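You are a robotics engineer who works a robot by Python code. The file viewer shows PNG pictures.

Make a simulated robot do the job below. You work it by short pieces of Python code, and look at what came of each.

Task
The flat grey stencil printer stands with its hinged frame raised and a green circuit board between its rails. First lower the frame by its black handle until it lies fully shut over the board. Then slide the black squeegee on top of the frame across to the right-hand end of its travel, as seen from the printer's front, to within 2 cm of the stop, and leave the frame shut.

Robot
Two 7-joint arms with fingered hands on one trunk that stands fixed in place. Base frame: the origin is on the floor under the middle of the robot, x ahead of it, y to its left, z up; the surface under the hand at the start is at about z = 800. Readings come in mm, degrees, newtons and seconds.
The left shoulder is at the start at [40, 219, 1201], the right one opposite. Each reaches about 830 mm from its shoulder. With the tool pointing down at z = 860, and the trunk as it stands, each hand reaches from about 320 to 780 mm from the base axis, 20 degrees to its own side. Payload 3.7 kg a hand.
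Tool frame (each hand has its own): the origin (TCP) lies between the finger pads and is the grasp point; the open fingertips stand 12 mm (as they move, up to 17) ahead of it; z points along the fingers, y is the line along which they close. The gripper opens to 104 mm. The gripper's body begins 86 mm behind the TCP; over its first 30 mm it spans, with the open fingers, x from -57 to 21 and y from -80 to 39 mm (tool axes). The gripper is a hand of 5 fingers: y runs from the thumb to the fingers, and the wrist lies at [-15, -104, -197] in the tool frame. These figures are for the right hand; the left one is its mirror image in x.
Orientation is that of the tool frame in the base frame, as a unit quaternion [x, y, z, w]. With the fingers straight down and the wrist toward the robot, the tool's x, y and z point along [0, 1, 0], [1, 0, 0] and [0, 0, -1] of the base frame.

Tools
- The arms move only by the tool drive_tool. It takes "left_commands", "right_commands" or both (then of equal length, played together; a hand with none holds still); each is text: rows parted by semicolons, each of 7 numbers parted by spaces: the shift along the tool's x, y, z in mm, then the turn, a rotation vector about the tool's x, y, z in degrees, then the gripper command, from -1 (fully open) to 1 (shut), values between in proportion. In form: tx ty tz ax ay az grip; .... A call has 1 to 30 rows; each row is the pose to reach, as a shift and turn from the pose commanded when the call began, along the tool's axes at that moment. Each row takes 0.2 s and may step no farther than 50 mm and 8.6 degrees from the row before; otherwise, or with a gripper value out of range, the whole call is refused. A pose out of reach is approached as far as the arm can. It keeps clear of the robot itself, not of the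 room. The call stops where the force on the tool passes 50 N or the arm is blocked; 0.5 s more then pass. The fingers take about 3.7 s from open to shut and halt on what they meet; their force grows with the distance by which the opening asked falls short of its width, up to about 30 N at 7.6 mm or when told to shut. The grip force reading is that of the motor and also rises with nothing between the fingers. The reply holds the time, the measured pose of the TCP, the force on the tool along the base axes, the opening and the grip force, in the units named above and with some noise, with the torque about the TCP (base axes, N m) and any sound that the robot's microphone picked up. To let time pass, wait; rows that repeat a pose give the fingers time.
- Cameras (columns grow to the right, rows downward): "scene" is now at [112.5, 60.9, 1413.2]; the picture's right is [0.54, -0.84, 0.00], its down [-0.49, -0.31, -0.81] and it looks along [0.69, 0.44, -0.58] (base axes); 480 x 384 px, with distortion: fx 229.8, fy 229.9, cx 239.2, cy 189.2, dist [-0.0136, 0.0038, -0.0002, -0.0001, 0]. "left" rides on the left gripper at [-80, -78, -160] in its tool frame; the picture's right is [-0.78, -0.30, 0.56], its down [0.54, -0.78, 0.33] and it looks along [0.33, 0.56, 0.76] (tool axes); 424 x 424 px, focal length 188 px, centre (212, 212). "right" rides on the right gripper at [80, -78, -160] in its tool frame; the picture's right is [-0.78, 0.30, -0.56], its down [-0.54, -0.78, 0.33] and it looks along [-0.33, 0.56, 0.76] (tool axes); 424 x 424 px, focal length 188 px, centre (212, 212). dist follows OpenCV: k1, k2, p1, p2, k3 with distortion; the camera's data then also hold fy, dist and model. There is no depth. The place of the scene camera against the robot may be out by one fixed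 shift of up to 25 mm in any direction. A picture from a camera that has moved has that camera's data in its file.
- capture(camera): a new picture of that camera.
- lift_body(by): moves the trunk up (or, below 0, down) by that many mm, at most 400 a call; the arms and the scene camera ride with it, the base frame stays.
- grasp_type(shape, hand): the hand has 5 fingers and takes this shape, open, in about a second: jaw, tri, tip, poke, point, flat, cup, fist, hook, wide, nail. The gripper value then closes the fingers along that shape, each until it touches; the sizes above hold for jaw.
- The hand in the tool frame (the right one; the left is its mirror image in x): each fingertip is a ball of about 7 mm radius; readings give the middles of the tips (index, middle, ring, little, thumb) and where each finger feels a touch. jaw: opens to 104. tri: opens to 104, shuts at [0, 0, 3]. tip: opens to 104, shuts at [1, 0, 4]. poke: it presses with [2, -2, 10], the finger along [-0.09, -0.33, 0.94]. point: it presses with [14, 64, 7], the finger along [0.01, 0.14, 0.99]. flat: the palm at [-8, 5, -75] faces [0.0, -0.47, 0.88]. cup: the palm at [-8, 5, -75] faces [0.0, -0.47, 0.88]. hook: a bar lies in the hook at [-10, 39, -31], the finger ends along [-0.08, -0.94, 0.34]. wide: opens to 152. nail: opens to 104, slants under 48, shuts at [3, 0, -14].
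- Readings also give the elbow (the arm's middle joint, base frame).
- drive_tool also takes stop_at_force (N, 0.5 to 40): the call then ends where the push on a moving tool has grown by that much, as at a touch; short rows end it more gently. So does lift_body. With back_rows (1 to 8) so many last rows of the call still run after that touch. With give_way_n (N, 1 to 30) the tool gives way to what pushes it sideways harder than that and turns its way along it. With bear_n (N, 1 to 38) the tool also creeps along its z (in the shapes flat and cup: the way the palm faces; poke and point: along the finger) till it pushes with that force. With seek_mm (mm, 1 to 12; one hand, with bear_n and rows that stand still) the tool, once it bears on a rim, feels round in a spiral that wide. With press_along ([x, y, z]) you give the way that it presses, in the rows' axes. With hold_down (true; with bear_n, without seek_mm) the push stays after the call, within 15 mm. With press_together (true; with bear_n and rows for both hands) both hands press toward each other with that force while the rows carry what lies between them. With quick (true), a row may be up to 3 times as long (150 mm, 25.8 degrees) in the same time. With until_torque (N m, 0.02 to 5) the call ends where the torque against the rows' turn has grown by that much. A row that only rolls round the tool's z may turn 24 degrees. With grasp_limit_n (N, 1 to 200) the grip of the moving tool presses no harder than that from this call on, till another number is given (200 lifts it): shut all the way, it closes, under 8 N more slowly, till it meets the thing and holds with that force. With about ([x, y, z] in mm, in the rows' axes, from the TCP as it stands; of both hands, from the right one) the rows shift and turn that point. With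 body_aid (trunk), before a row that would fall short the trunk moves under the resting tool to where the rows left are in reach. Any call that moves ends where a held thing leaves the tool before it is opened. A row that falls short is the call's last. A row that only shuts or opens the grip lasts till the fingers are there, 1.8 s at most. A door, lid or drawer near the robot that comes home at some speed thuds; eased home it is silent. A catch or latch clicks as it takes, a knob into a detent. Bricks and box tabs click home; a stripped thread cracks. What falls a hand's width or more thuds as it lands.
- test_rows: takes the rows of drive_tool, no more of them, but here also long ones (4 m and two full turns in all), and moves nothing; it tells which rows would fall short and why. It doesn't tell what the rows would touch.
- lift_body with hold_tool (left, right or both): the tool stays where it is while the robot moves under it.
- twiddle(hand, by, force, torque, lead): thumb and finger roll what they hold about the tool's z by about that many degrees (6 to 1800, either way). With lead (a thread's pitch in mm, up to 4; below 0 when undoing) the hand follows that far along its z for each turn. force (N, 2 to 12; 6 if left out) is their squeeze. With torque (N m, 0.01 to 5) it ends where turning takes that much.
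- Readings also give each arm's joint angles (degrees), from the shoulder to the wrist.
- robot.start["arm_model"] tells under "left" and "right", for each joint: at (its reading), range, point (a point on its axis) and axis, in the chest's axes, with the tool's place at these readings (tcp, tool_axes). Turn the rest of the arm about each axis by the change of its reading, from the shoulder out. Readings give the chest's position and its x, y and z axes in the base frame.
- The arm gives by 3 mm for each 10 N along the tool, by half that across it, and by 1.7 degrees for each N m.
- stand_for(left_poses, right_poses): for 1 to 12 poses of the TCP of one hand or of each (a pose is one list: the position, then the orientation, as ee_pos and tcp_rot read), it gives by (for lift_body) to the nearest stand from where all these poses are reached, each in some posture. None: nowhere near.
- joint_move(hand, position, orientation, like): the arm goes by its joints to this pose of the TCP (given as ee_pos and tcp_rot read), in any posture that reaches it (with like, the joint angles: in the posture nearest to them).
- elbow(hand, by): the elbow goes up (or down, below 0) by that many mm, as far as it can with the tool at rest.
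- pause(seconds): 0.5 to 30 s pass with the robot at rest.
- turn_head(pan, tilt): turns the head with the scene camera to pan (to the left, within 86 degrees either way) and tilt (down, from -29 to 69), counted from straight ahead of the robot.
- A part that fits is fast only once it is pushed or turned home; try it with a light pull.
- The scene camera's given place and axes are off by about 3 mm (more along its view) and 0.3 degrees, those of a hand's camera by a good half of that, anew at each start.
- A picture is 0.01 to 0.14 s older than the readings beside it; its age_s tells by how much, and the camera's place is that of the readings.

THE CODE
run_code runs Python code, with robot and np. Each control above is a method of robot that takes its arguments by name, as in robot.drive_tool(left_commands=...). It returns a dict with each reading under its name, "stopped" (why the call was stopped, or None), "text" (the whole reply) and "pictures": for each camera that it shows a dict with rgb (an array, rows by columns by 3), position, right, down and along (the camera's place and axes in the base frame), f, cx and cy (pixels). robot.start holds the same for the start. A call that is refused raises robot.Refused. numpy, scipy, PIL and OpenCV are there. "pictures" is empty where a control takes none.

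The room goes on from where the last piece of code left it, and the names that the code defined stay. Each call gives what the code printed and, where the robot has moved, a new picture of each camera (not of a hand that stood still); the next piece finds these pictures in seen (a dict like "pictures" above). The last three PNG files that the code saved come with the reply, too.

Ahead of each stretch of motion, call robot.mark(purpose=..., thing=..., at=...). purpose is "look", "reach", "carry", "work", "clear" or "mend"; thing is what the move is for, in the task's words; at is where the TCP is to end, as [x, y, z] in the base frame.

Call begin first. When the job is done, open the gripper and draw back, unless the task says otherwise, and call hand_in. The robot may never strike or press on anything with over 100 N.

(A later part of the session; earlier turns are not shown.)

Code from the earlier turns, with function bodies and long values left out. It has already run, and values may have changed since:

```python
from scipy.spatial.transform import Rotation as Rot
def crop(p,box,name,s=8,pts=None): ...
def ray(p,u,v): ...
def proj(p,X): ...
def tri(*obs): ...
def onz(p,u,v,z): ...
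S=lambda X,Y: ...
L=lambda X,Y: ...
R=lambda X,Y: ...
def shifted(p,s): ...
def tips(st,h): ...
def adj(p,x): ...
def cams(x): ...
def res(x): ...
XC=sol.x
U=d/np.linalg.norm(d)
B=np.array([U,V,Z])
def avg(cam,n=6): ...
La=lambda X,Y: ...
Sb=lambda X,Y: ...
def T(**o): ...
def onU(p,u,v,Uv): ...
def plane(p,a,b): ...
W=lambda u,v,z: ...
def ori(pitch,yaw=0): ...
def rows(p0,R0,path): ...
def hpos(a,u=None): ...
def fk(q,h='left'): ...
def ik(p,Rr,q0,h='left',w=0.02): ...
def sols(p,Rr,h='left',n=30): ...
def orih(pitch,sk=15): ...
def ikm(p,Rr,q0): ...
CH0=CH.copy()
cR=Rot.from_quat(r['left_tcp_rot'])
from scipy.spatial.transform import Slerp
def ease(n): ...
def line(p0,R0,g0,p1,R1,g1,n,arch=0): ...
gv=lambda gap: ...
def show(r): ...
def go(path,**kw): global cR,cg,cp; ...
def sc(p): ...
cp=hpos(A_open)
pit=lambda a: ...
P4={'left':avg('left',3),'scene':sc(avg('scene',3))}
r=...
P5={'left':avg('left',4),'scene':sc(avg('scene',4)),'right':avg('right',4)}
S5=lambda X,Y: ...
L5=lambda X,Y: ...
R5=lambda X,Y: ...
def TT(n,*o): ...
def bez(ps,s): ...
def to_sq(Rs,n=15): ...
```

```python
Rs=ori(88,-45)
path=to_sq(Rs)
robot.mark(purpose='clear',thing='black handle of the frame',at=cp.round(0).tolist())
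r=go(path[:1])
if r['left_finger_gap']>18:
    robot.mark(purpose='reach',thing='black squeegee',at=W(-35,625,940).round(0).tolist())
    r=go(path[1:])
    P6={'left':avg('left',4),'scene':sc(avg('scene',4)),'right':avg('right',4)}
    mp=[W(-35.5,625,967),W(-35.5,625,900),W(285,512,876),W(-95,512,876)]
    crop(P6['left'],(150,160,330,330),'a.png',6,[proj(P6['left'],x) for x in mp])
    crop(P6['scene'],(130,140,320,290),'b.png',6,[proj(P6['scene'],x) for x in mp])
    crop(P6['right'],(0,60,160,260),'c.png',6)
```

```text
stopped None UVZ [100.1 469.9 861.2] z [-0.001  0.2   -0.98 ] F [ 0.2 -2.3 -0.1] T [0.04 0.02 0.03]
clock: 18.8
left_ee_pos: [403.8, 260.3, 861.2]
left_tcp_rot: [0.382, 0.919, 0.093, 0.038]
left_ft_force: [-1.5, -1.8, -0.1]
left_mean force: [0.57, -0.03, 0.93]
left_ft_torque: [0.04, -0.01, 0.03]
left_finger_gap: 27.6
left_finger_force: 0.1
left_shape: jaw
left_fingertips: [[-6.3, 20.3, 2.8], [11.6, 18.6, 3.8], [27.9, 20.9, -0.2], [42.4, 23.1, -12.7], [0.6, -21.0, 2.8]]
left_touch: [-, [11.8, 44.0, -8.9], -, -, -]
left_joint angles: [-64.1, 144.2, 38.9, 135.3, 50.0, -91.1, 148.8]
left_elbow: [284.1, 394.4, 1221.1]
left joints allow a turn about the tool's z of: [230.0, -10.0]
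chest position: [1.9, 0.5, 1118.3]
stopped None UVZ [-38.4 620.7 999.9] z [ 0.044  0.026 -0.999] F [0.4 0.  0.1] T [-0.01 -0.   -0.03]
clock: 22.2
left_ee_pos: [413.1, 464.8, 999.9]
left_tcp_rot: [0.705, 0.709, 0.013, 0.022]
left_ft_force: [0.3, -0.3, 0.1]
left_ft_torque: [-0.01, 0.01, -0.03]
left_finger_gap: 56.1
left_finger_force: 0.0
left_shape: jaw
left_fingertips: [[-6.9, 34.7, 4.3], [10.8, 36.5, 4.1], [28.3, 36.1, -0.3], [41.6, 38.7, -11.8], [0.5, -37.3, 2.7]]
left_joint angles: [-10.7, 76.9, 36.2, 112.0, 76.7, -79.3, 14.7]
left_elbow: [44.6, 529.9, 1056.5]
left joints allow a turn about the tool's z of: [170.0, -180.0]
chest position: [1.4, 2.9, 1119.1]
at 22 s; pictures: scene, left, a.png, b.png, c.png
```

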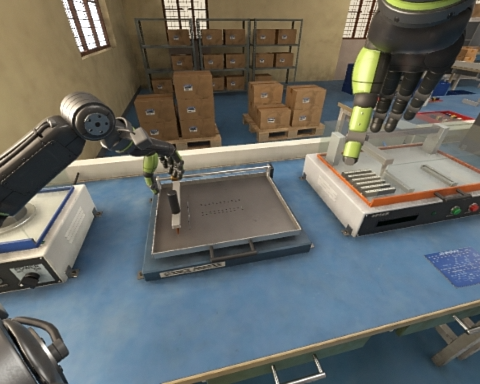

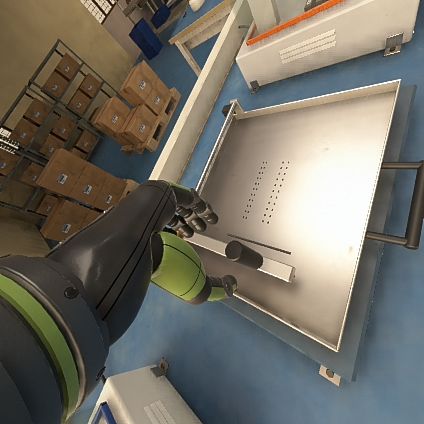

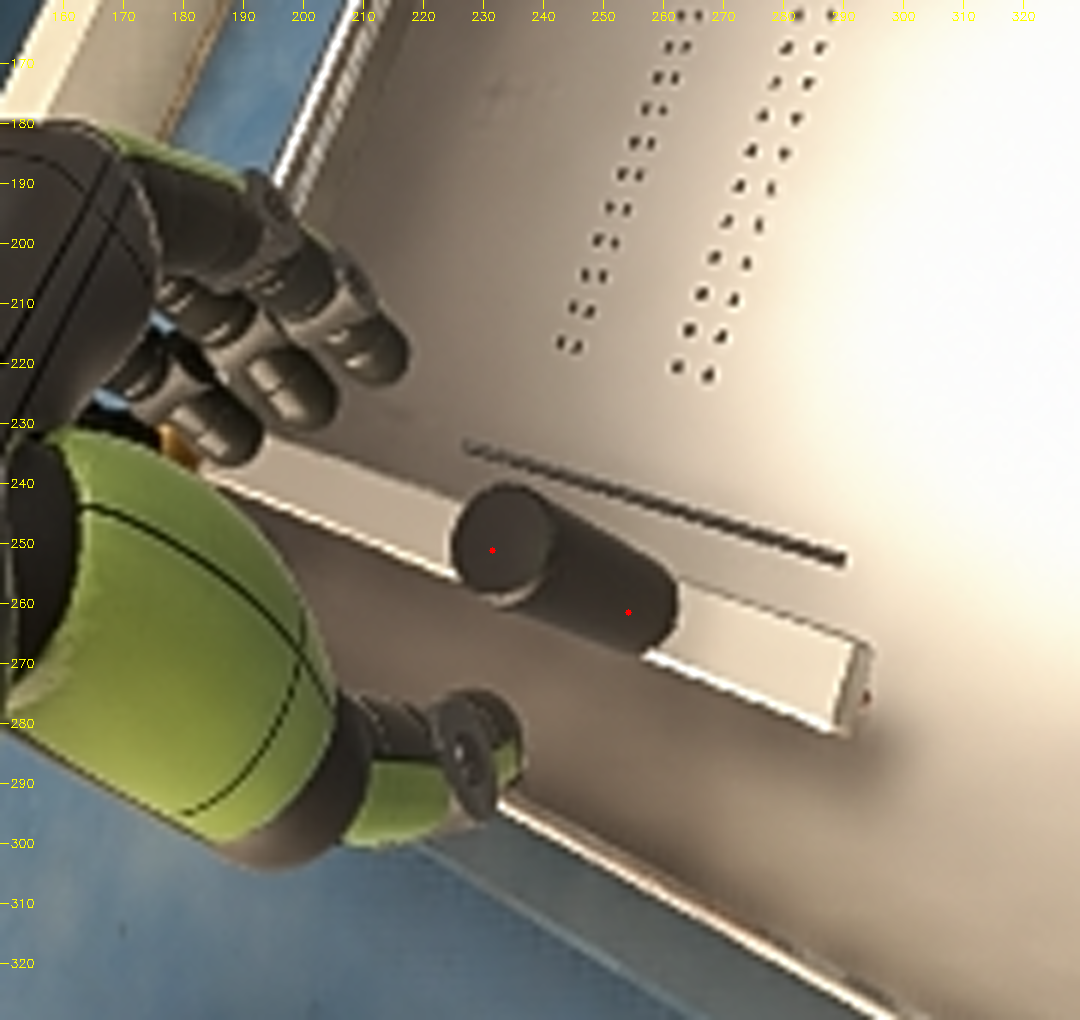

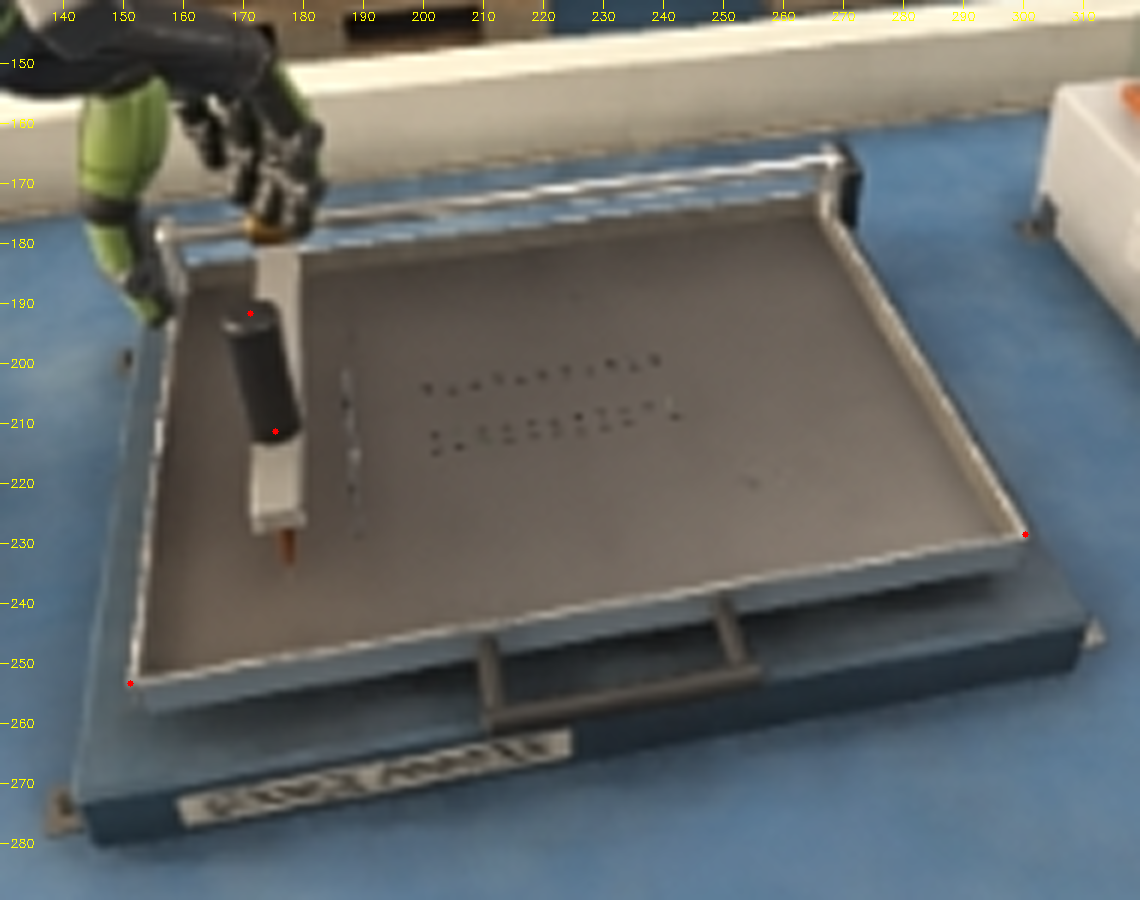

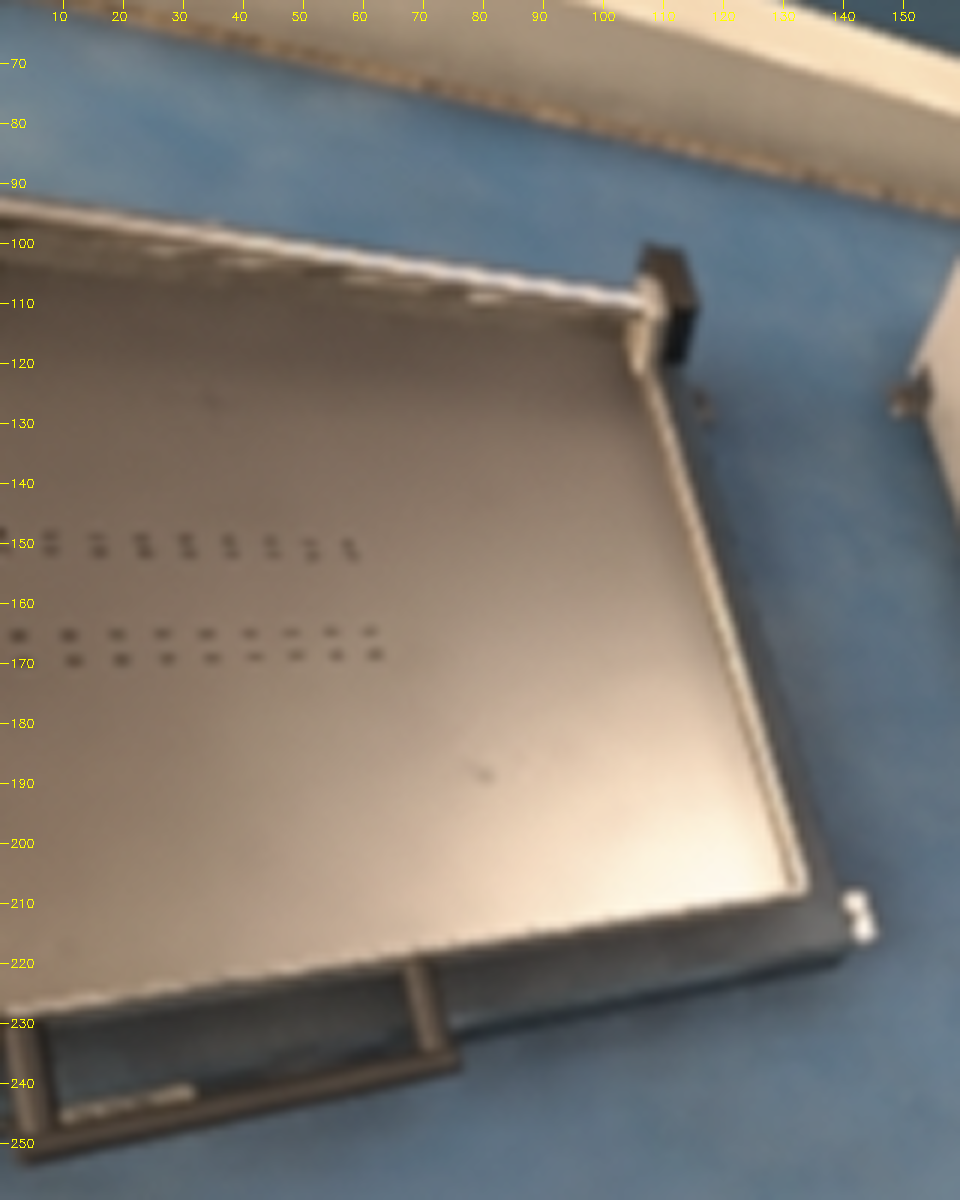

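```python
X,e=tri((P6['left'],150+502/6-.5,160+543/6-.5),(P6['scene'],130+249/6-.5,140+316/6-.5),(P5['left'],65+162/10-.5,135+470/10-.5)); sq=B@X; print(sq,e)
cp=np.array(r['left_ee_pos']); cR=Rot.from_quat(r['left_tcp_rot']); Rs=cR
gp=W(sq[0],sq[1],942)-1.5*Rs.apply([1,0,0])
path=line(cp,cR,cg,gp,Rs,gv(44),7)+[(gp,Rs,1.0)]
t=robot.test_rows(left_commands=rows(cp,cR,path+[(gp+U*d,Rs,1) for d in np.linspace(30,305,11)])); print(t['text'])
if 'every row' in t['text'] and np.linalg.norm(sq-[-35.5,625,967])<8:
    r=go(path,grasp_limit_n=20)
```

```text
[-34.96861543 621.86847157 968.1       ] [[0.3, 1.4], [0.3, -0.1], [0.1, -0.5]]
every row is in reach
left fingertips at the last pose, as now bent (base frame): [[668.0, 239.0, 936.0], [669.0, 257.0, 936.0], [668.0, 274.0, 940.0], [671.0, 288.0, 952.0], [596.0, 246.0, 934.0]]
stopped None UVZ [-34.5 621.6 940.6] z [ 0.04   0.022 -0.999] F [-2.5 -0.5  0.8] T [-0.02 -0.01  0.03]
clock: 25.7
left_ee_pos: [416.5, 462.7, 940.6]
left_tcp_rot: [0.704, 0.71, 0.011, 0.02]
left_ft_force: [-2.1, 1.4, 0.8]
left_ft_torque: [-0.02, 0.01, 0.03]
left_finger_gap: 16.3
left_finger_force: 18.5
left_shape: jaw
left_fingertips: [[-5.8, 17.2, 3.9], [11.1, 10.7, 2.5], [27.2, 10.9, 0.5], [42.5, 11.9, -12.3], [-0.1, -15.6, 1.7]]
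left_touch: [[-6.3, 13.6, 4.3], [7.1, 8.0, 2.8], -, -, [-0.3, -10.0, 2.6]]
left_joint angles: [-13.8, 70.8, 32.1, 113.8, 69.9, -74.3, 13.9]
left_elbow: [35.7, 523.0, 1023.3]
left joints allow a turn about the tool's z of: [180.0, -180.0]
chest position: [0.9, 3.9, 1119.5]
at 26 s; pictures: scene, left
```

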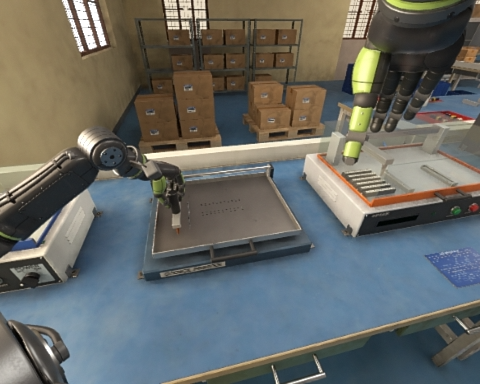

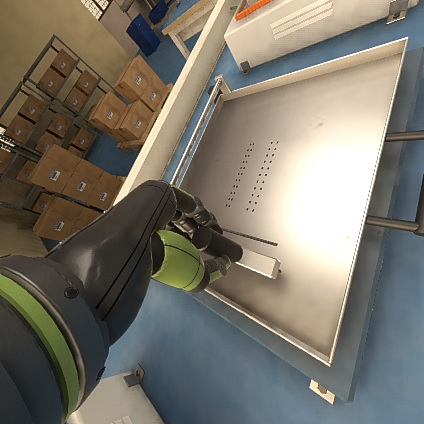

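```python
P7=dict(seen)
robot.mark(purpose='work',thing='black squeegee',at=(cp+U*261).round(0).tolist())
path=line(cp,cR,1,cp+U*222,cR,1,16)
r=go(path); print('aim',B@cp)
```

```text
stopped None UVZ [189.5 620.8 940.6] z [ 0.036  0.022 -0.999] F [-5.   0.6  2.6] T [0.05 0.02 0.06]
clock: 29.2
left_ee_pos: [573.9, 303.2, 940.6]
left_tcp_rot: [0.704, 0.71, 0.011, 0.018]
left_ft_force: [-3.1, 3.9, 2.6]
left_ft_torque: [0.05, -0.02, 0.06]
left_finger_gap: 13.1
left_finger_force: 19.9
left_shape: jaw
left_fingertips: [[-5.3, 16.7, 3.9], [10.9, 11.0, 4.1], [28.3, 9.0, 1.0], [42.5, 11.9, -12.3], [0.0, -14.9, 1.9]]
left_touch: [[-4.8, 13.0, 4.0], [7.6, 8.4, 3.1], -, -, [0.7, -9.8, 2.3]]
left_joint angles: [-47.8, 135.4, 29.9, 97.8, 81.2, -32.1, 57.6]
left_elbow: [226.0, 434.3, 1262.8]
left joints allow a turn about the tool's z of: [10.0, -70.0]
chest position: [1.8, 2.2, 1120.3]
aim [188.10078207 620.81679824 942.01929207]
at 29 s; pictures: scene, left
```

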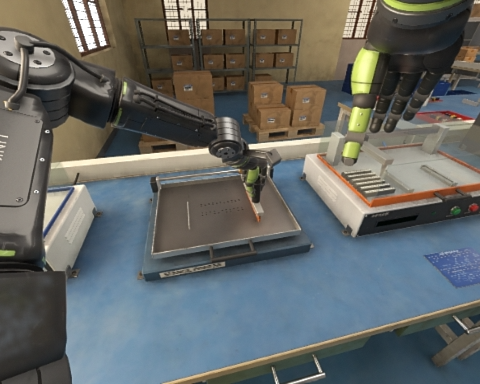

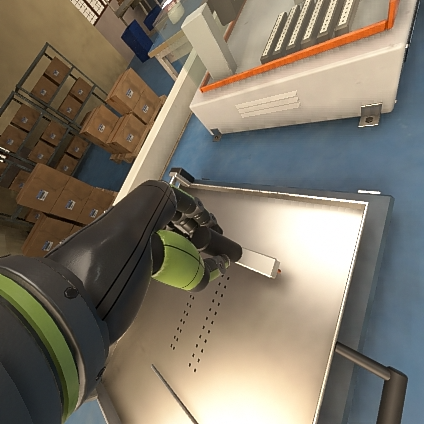

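```python
path=[(cp+U*d,cR,1.0) for d in np.arange(4,85,4)]
t=robot.test_rows(left_commands=rows(cp,cR,path)); print(t['text'])
if 'every row' in t['text']:
    r=go(path,stop_at_force=8)
    P8={'left':avg('left',3),'scene':sc(avg('scene',3)),'right':avg('right',3)}
    crop(P8['left'],(150,160,390,380),'a.png',5)
    crop(P8['scene'],(130,130,320,290),'b.png',6)
    crop(P8['right'],(0,60,160,260),'c.png',6)
```

```text
every row is in reach
left fingertips at the last pose, as now bent (base frame): [[651.0, 240.0, 936.0], [644.0, 256.0, 935.0], [642.0, 273.0, 938.0], [645.0, 289.0, 951.0], [618.0, 245.0, 936.0]]
stopped stopped in row 10 (left hand): the force on the tool changed by as much as was asked; the commanded pose now lies on the row's line, as far along as the tool got UVZ [214.9 621.3 940.2] z [ 0.034  0.024 -0.999] F [-7.9  1.9  3.4] T [-0.02  0.02  0.13]
clock: 31.6
left_ee_pos: [592.1, 285.6, 940.2]
left_tcp_rot: [0.703, 0.711, 0.012, 0.017]
left_ft_force: [-4.2, 6.9, 3.4]
left_ft_torque: [0.0, 0.03, 0.13]
left_finger_gap: 12.8
left_finger_force: 20.5
left_shape: jaw
left_fingertips: [[-5.3, 16.7, 3.9], [10.9, 10.0, 4.1], [28.3, 9.0, 1.0], [42.5, 11.9, -12.3], [1.2, -14.7, 2.7]]
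left_touch: [[-5.3, 13.6, 3.8], [7.0, 8.1, 4.1], -, -, [1.7, -10.8, 3.3]]
left_joint angles: [-51.0, 139.8, 32.1, 93.6, 83.6, -32.2, 57.9]
left_elbow: [244.5, 414.9, 1262.2]
left joints allow a turn about the tool's z of: [10.0, -50.0]
chest position: [0.8, 3.1, 1119.1]
stopped in row 10 (left hand): the force on the tool changed by as much as was asked; the commanded pose now lies on the row's line, as far along as the tool got
at 32 s; pictures: scene, left, a.png, b.png, c.png
```

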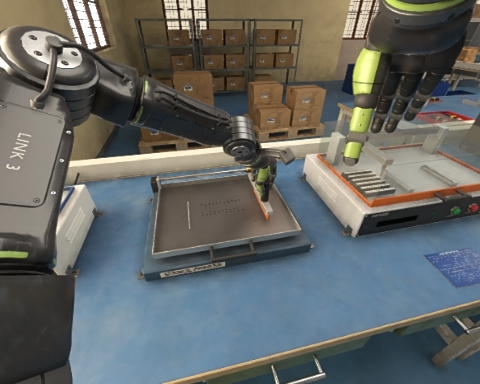

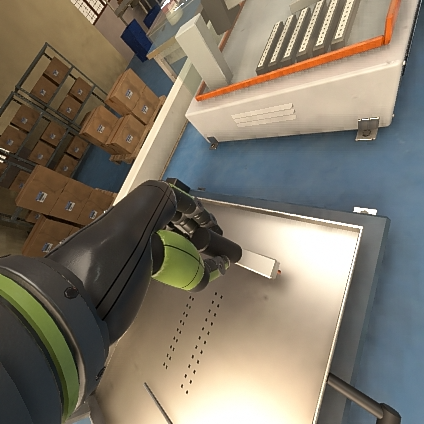

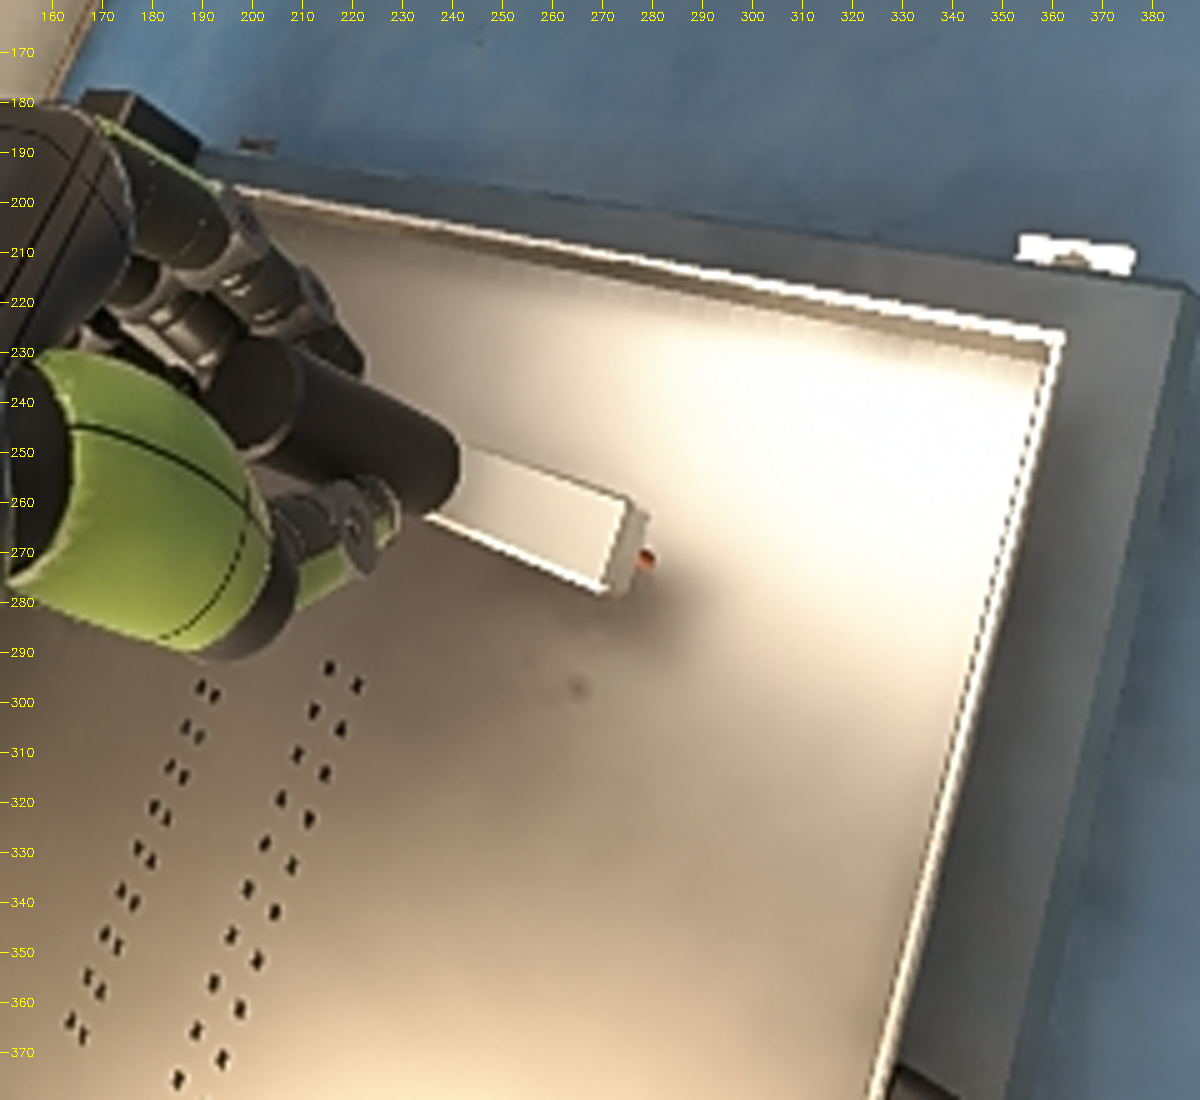

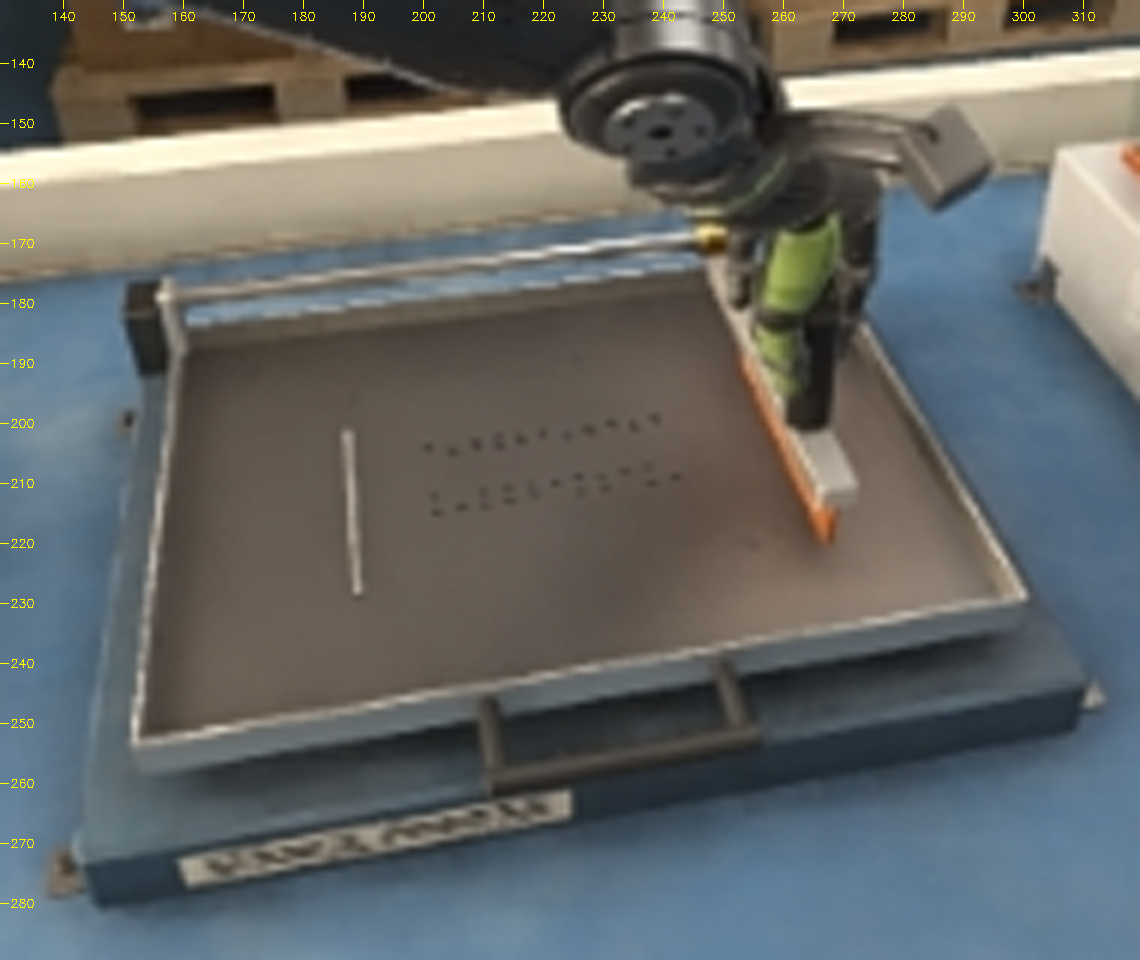

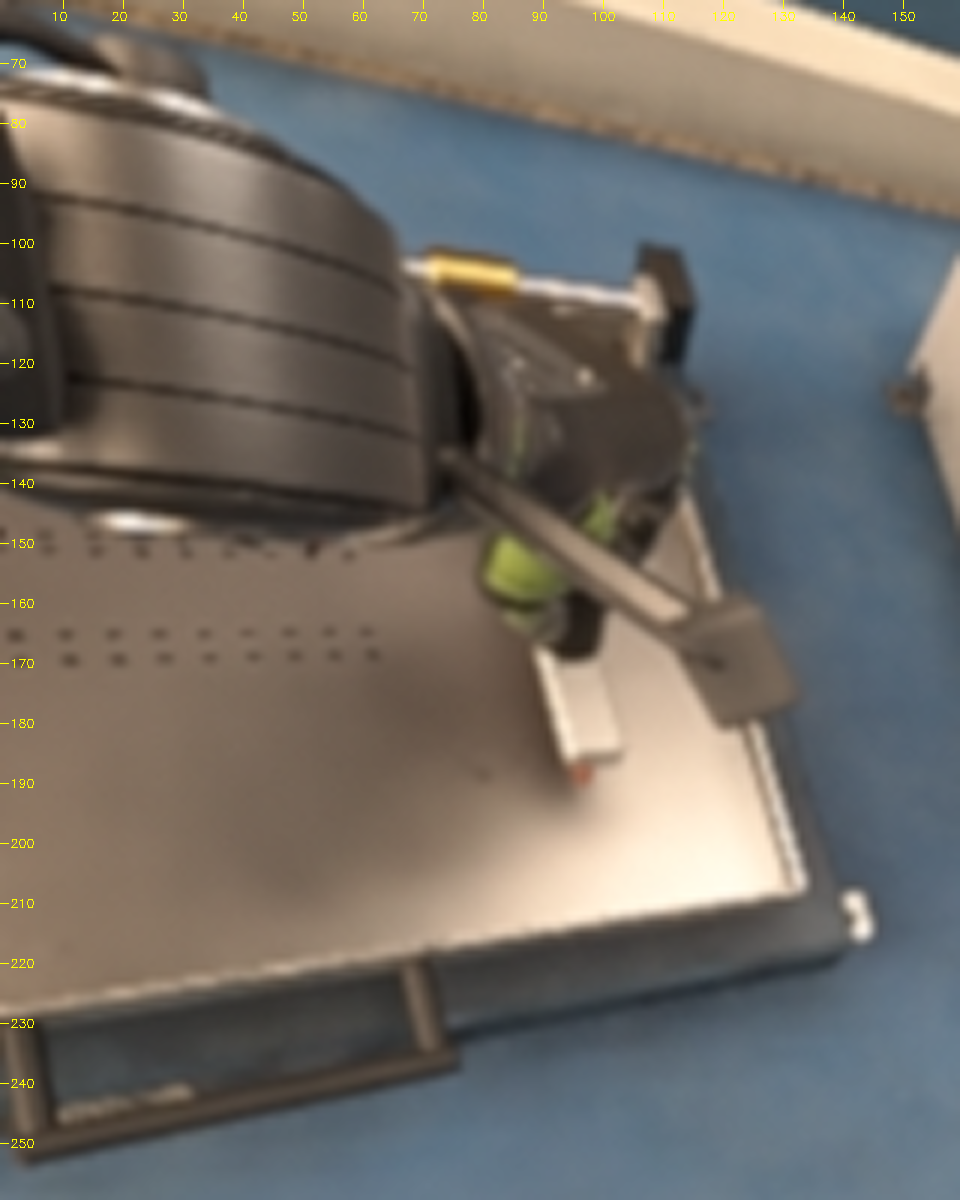

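```python
path=[(cp+U*d,cR,1.0) for d in np.arange(2,41,2)]
r=go(path,stop_at_force=11)
P9={'right':avg('right',3)}
crop(P9['right'],(0,60,160,260),'c.png',6)
```

```text
stopped stopped in row 5 (left hand): the force on the tool changed by as much as was asked; the commanded pose now lies on the row's line, as far along as the tool got UVZ [216.  622.3 940.5] z [ 0.028  0.026 -0.999] F [-11.8   1.2   7. ] T [-0.05  0.12  0.13]
clock: 33.2
left_ee_pos: [593.6, 285.5, 940.5]
left_tcp_rot: [0.7, 0.714, 0.013, 0.014]
left_ft_force: [-7.5, 9.2, 7.0]
left_ft_torque: [0.05, 0.12, 0.13]
left_finger_gap: 13.8
left_finger_force: 19.8
left_shape: jaw
left_fingertips: [[-6.2, 15.6, 3.1], [11.3, 10.3, 3.7], [28.3, 9.0, 1.0], [42.5, 11.9, -12.3], [1.2, -15.7, 3.0]]
left_touch: [[-4.5, 12.1, 3.2], [6.8, 7.3, 4.0], -, -, [1.3, -11.8, 2.8]]
left_joint angles: [-51.2, 140.4, 32.0, 93.3, 83.4, -32.6, 58.6]
left_elbow: [245.9, 412.2, 1266.8]
left joints allow a turn about the tool's z of: [10.0, -50.0]
chest position: [0.3, 2.9, 1119.2]
stopped in row 5 (left hand): the force on the tool changed by as much as was asked; the commanded pose now lies on the row's line, as far along as the tool got
at 33 s; pictures: scene, c.png
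```

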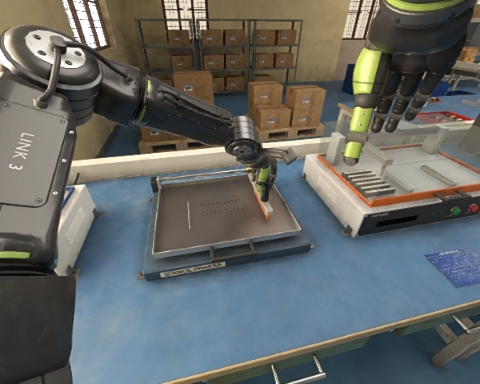

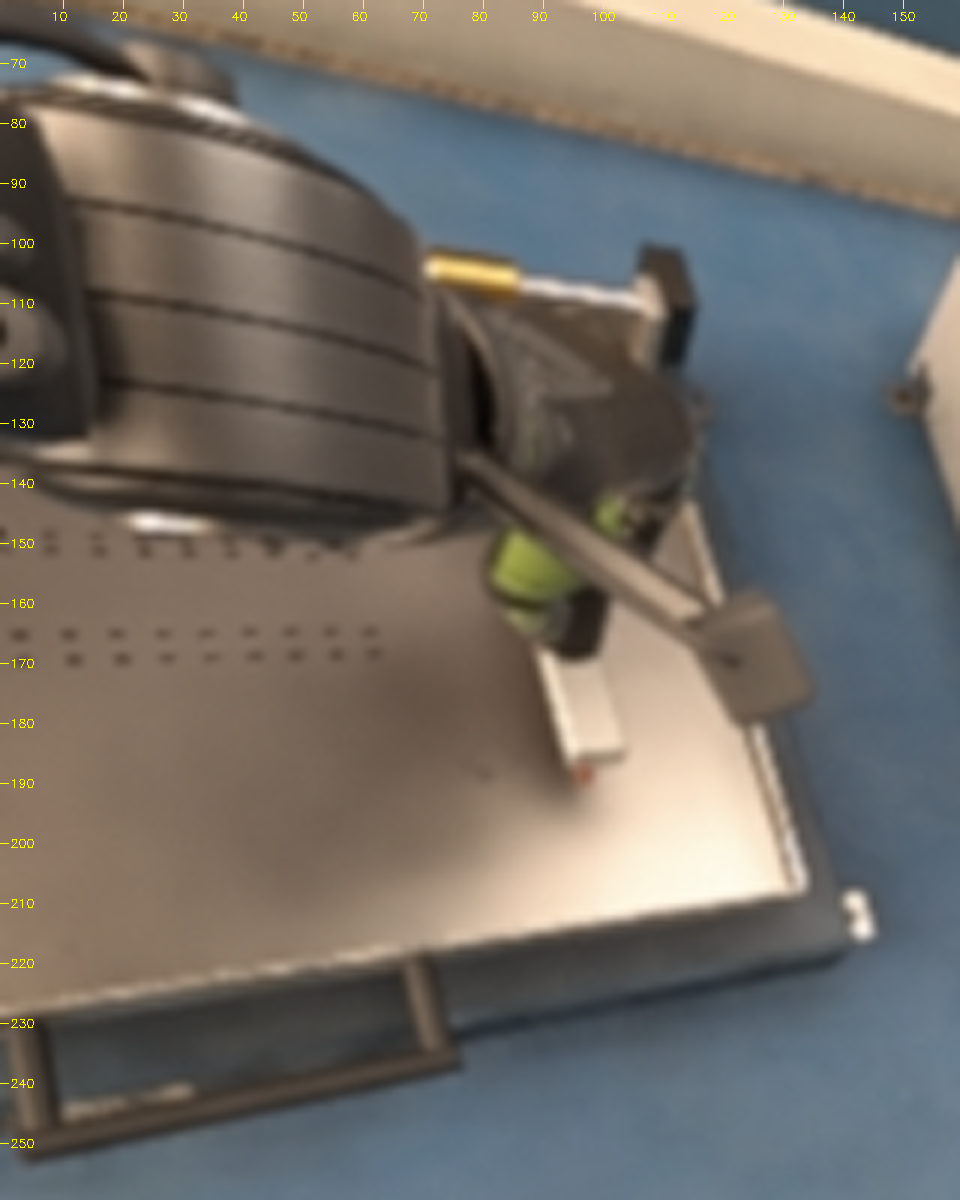

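```python
p0=cp-1.0*U
end=W(130,600,1085)
path=[(p0,cR,gv(58))]+[(bez([p0,p0+[0,0,80],p0+[0,0,120],end],s),cR,gv(58+46*(i+1)/10)) for i,s in enumerate(ease(10))]
t=robot.test_rows(left_commands=rows(cp,cR,path)); print(t['text'])
if 'every row' in t['text']:
    robot.mark(purpose='clear',thing='black squeegee',at=end.round(0).tolist())
    r=go(path)
    PA={'left':avg('left',3),'scene':sc(avg('scene',3)),'right':avg('right',3)}
    mp=[W(215,622,968),W(285,512,876),W(-95,512,876),W(285,788,875.5)]
    crop(PA['left'],(170,130,390,400),'a.png',4,[proj(PA['left'],x) for x in mp])
    crop(PA['scene'],(130,130,320,290),'b.png',6,[proj(PA['scene'],x) for x in mp])
    crop(PA['right'],(0,60,160,260),'c.png',6)
```

```text
every row is in reach
left fingertips at the last pose, as now bent (base frame): [[536.0, 324.0, 1081.0], [530.0, 341.0, 1080.0], [529.0, 358.0, 1082.0], [531.0, 373.0, 1095.0], [504.0, 331.0, 1079.0]]
stopped None UVZ [ 131.5  600.9 1082.3] z [ 0.038  0.024 -0.999] F [ 0.  -0.4  0. ] T [0.05 0.01 0.02]
clock: 37.1
left_ee_pos: [518.9, 330.4, 1082.3]
left_tcp_rot: [0.704, 0.71, 0.012, 0.019]
left_ft_force: [-0.3, -0.3, 0.0]
left_ft_torque: [0.04, -0.03, 0.02]
left_finger_gap: 103.0
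left_finger_force: 0.1
left_shape: jaw
left_fingertips: [[-6.8, 55.2, 3.6], [9.9, 59.1, 3.7], [27.2, 59.9, -0.6], [41.7, 55.0, -18.2], [-0.3, -59.9, 0.9]]
left_joint angles: [-26.1, 125.5, 33.7, 101.9, 98.6, -52.4, 38.0]
left_elbow: [138.6, 470.5, 1286.9]
left joints allow a turn about the tool's z of: [120.0, -100.0]
chest position: [1.9, 2.4, 1120.4]
at 37 s; pictures: scene, left, a.png, b.png, c.png
```

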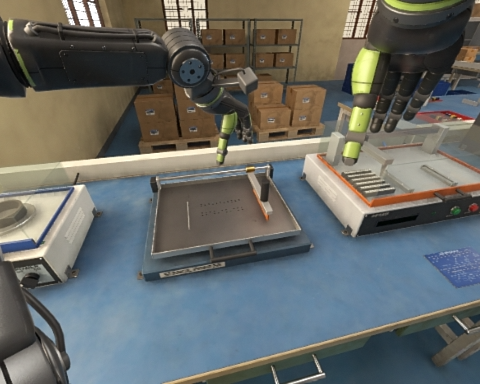

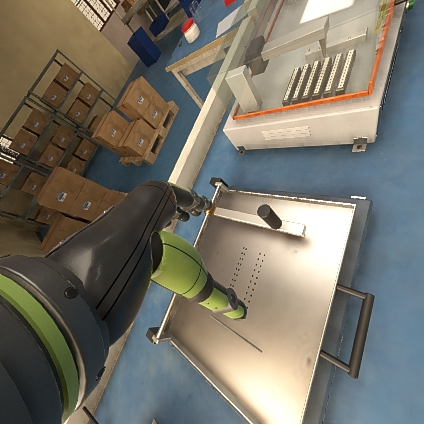

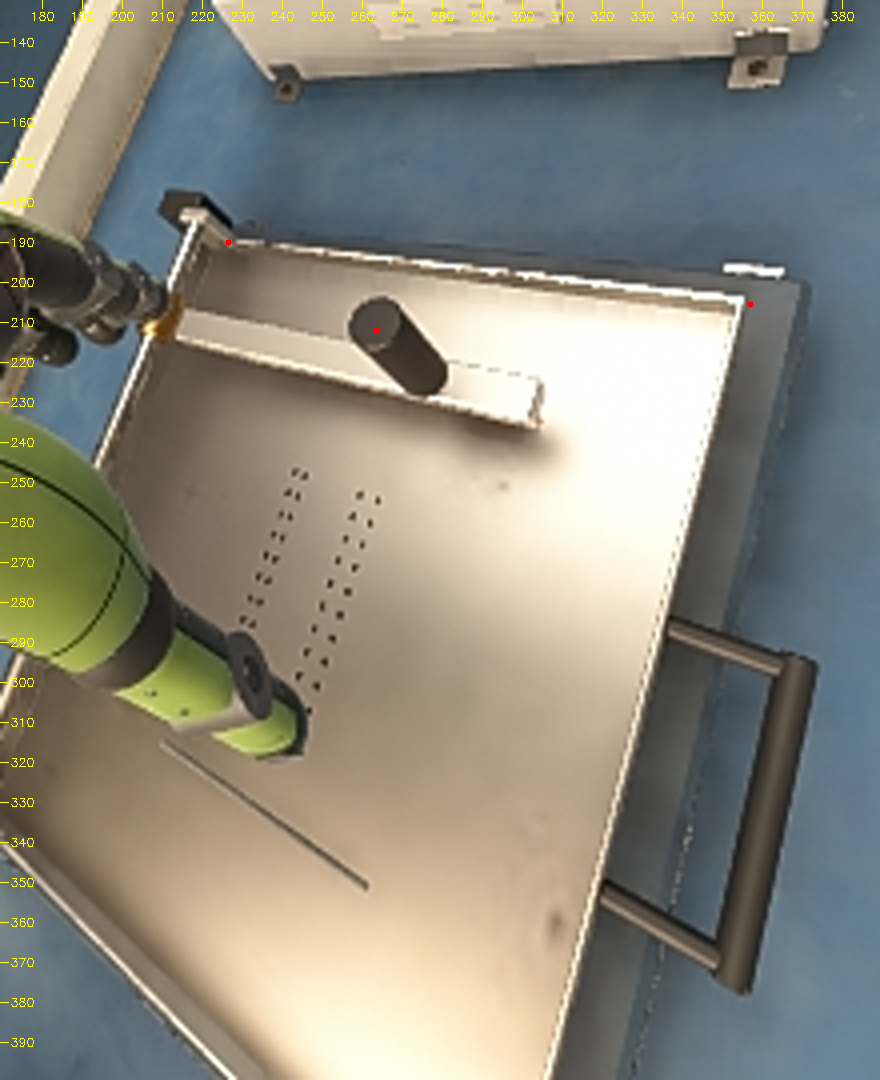

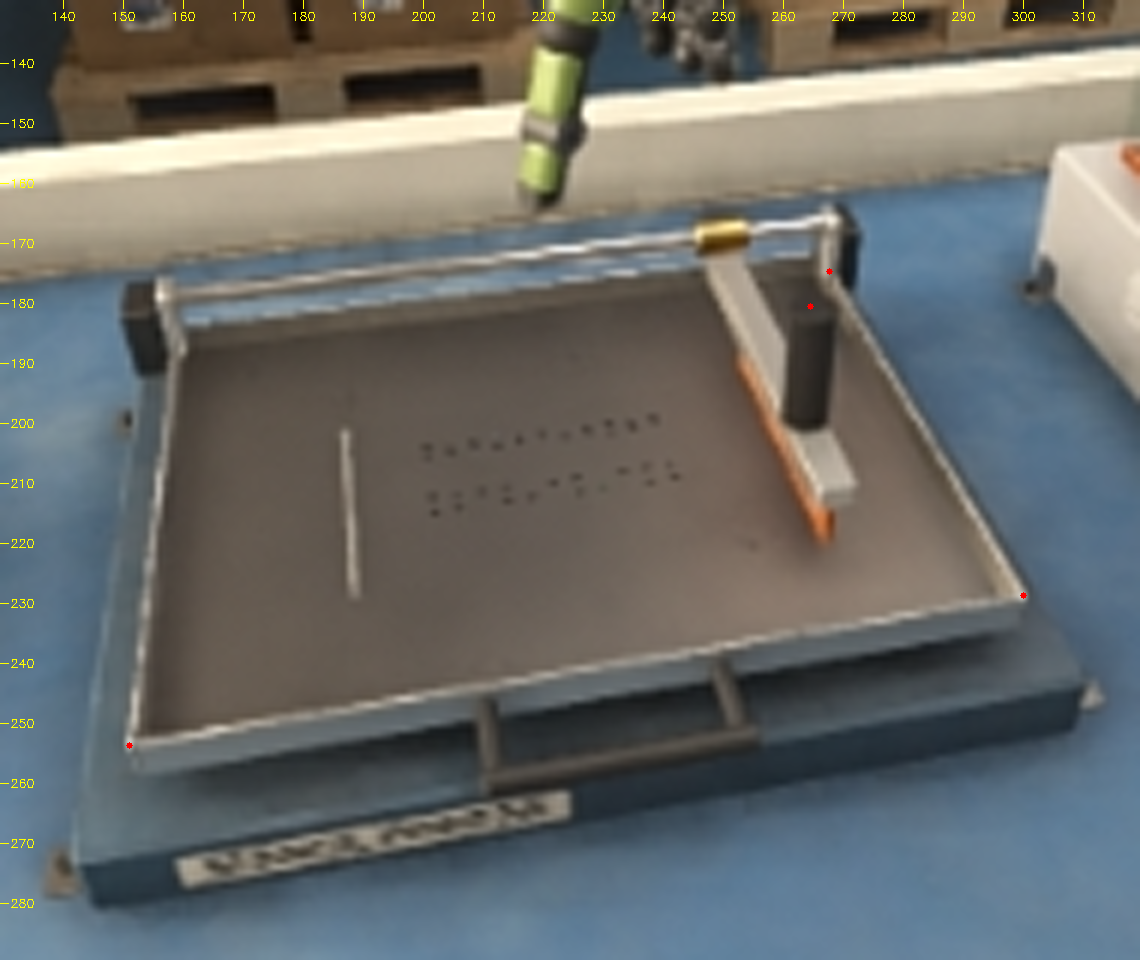

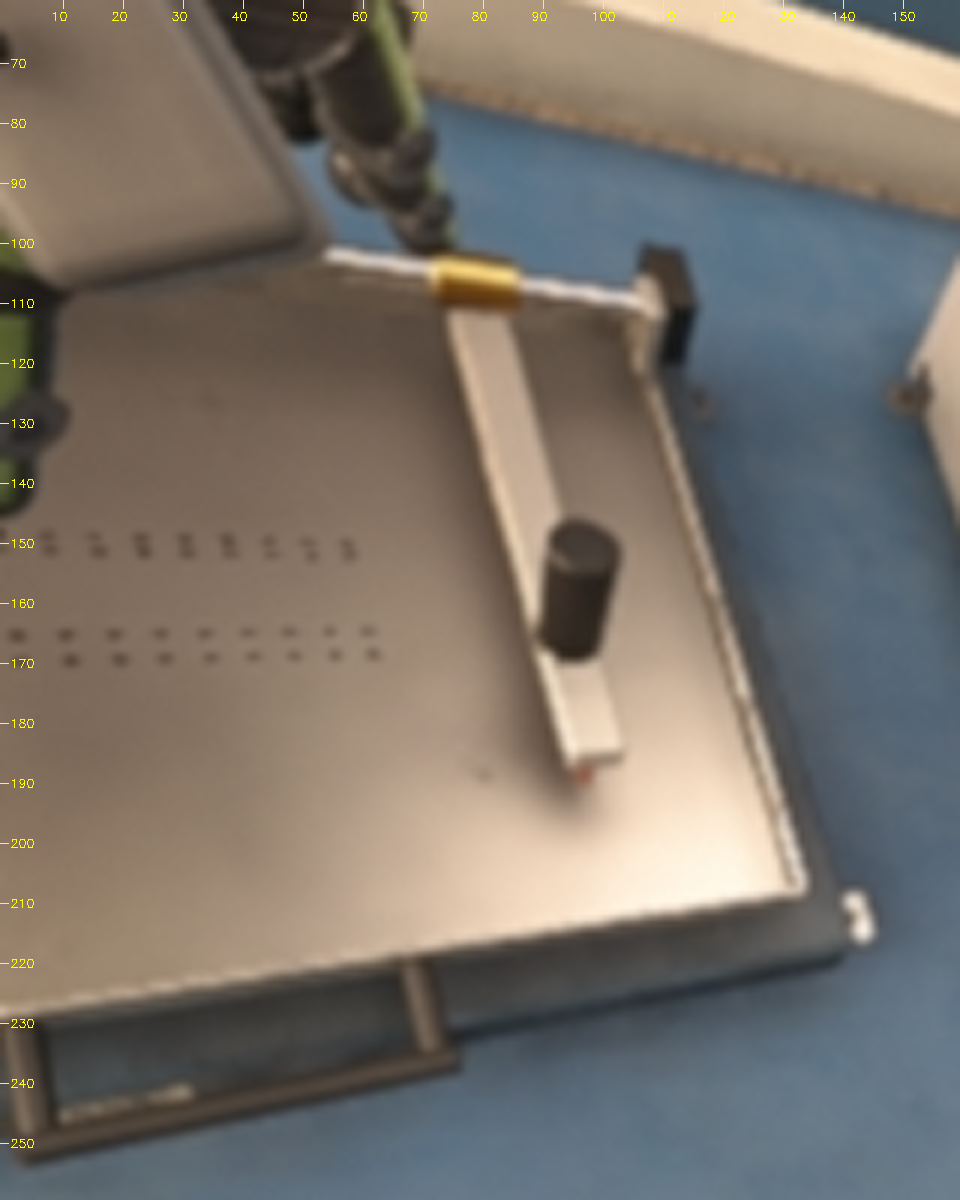

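Request:
hand_in()

```text
Handed in.
```

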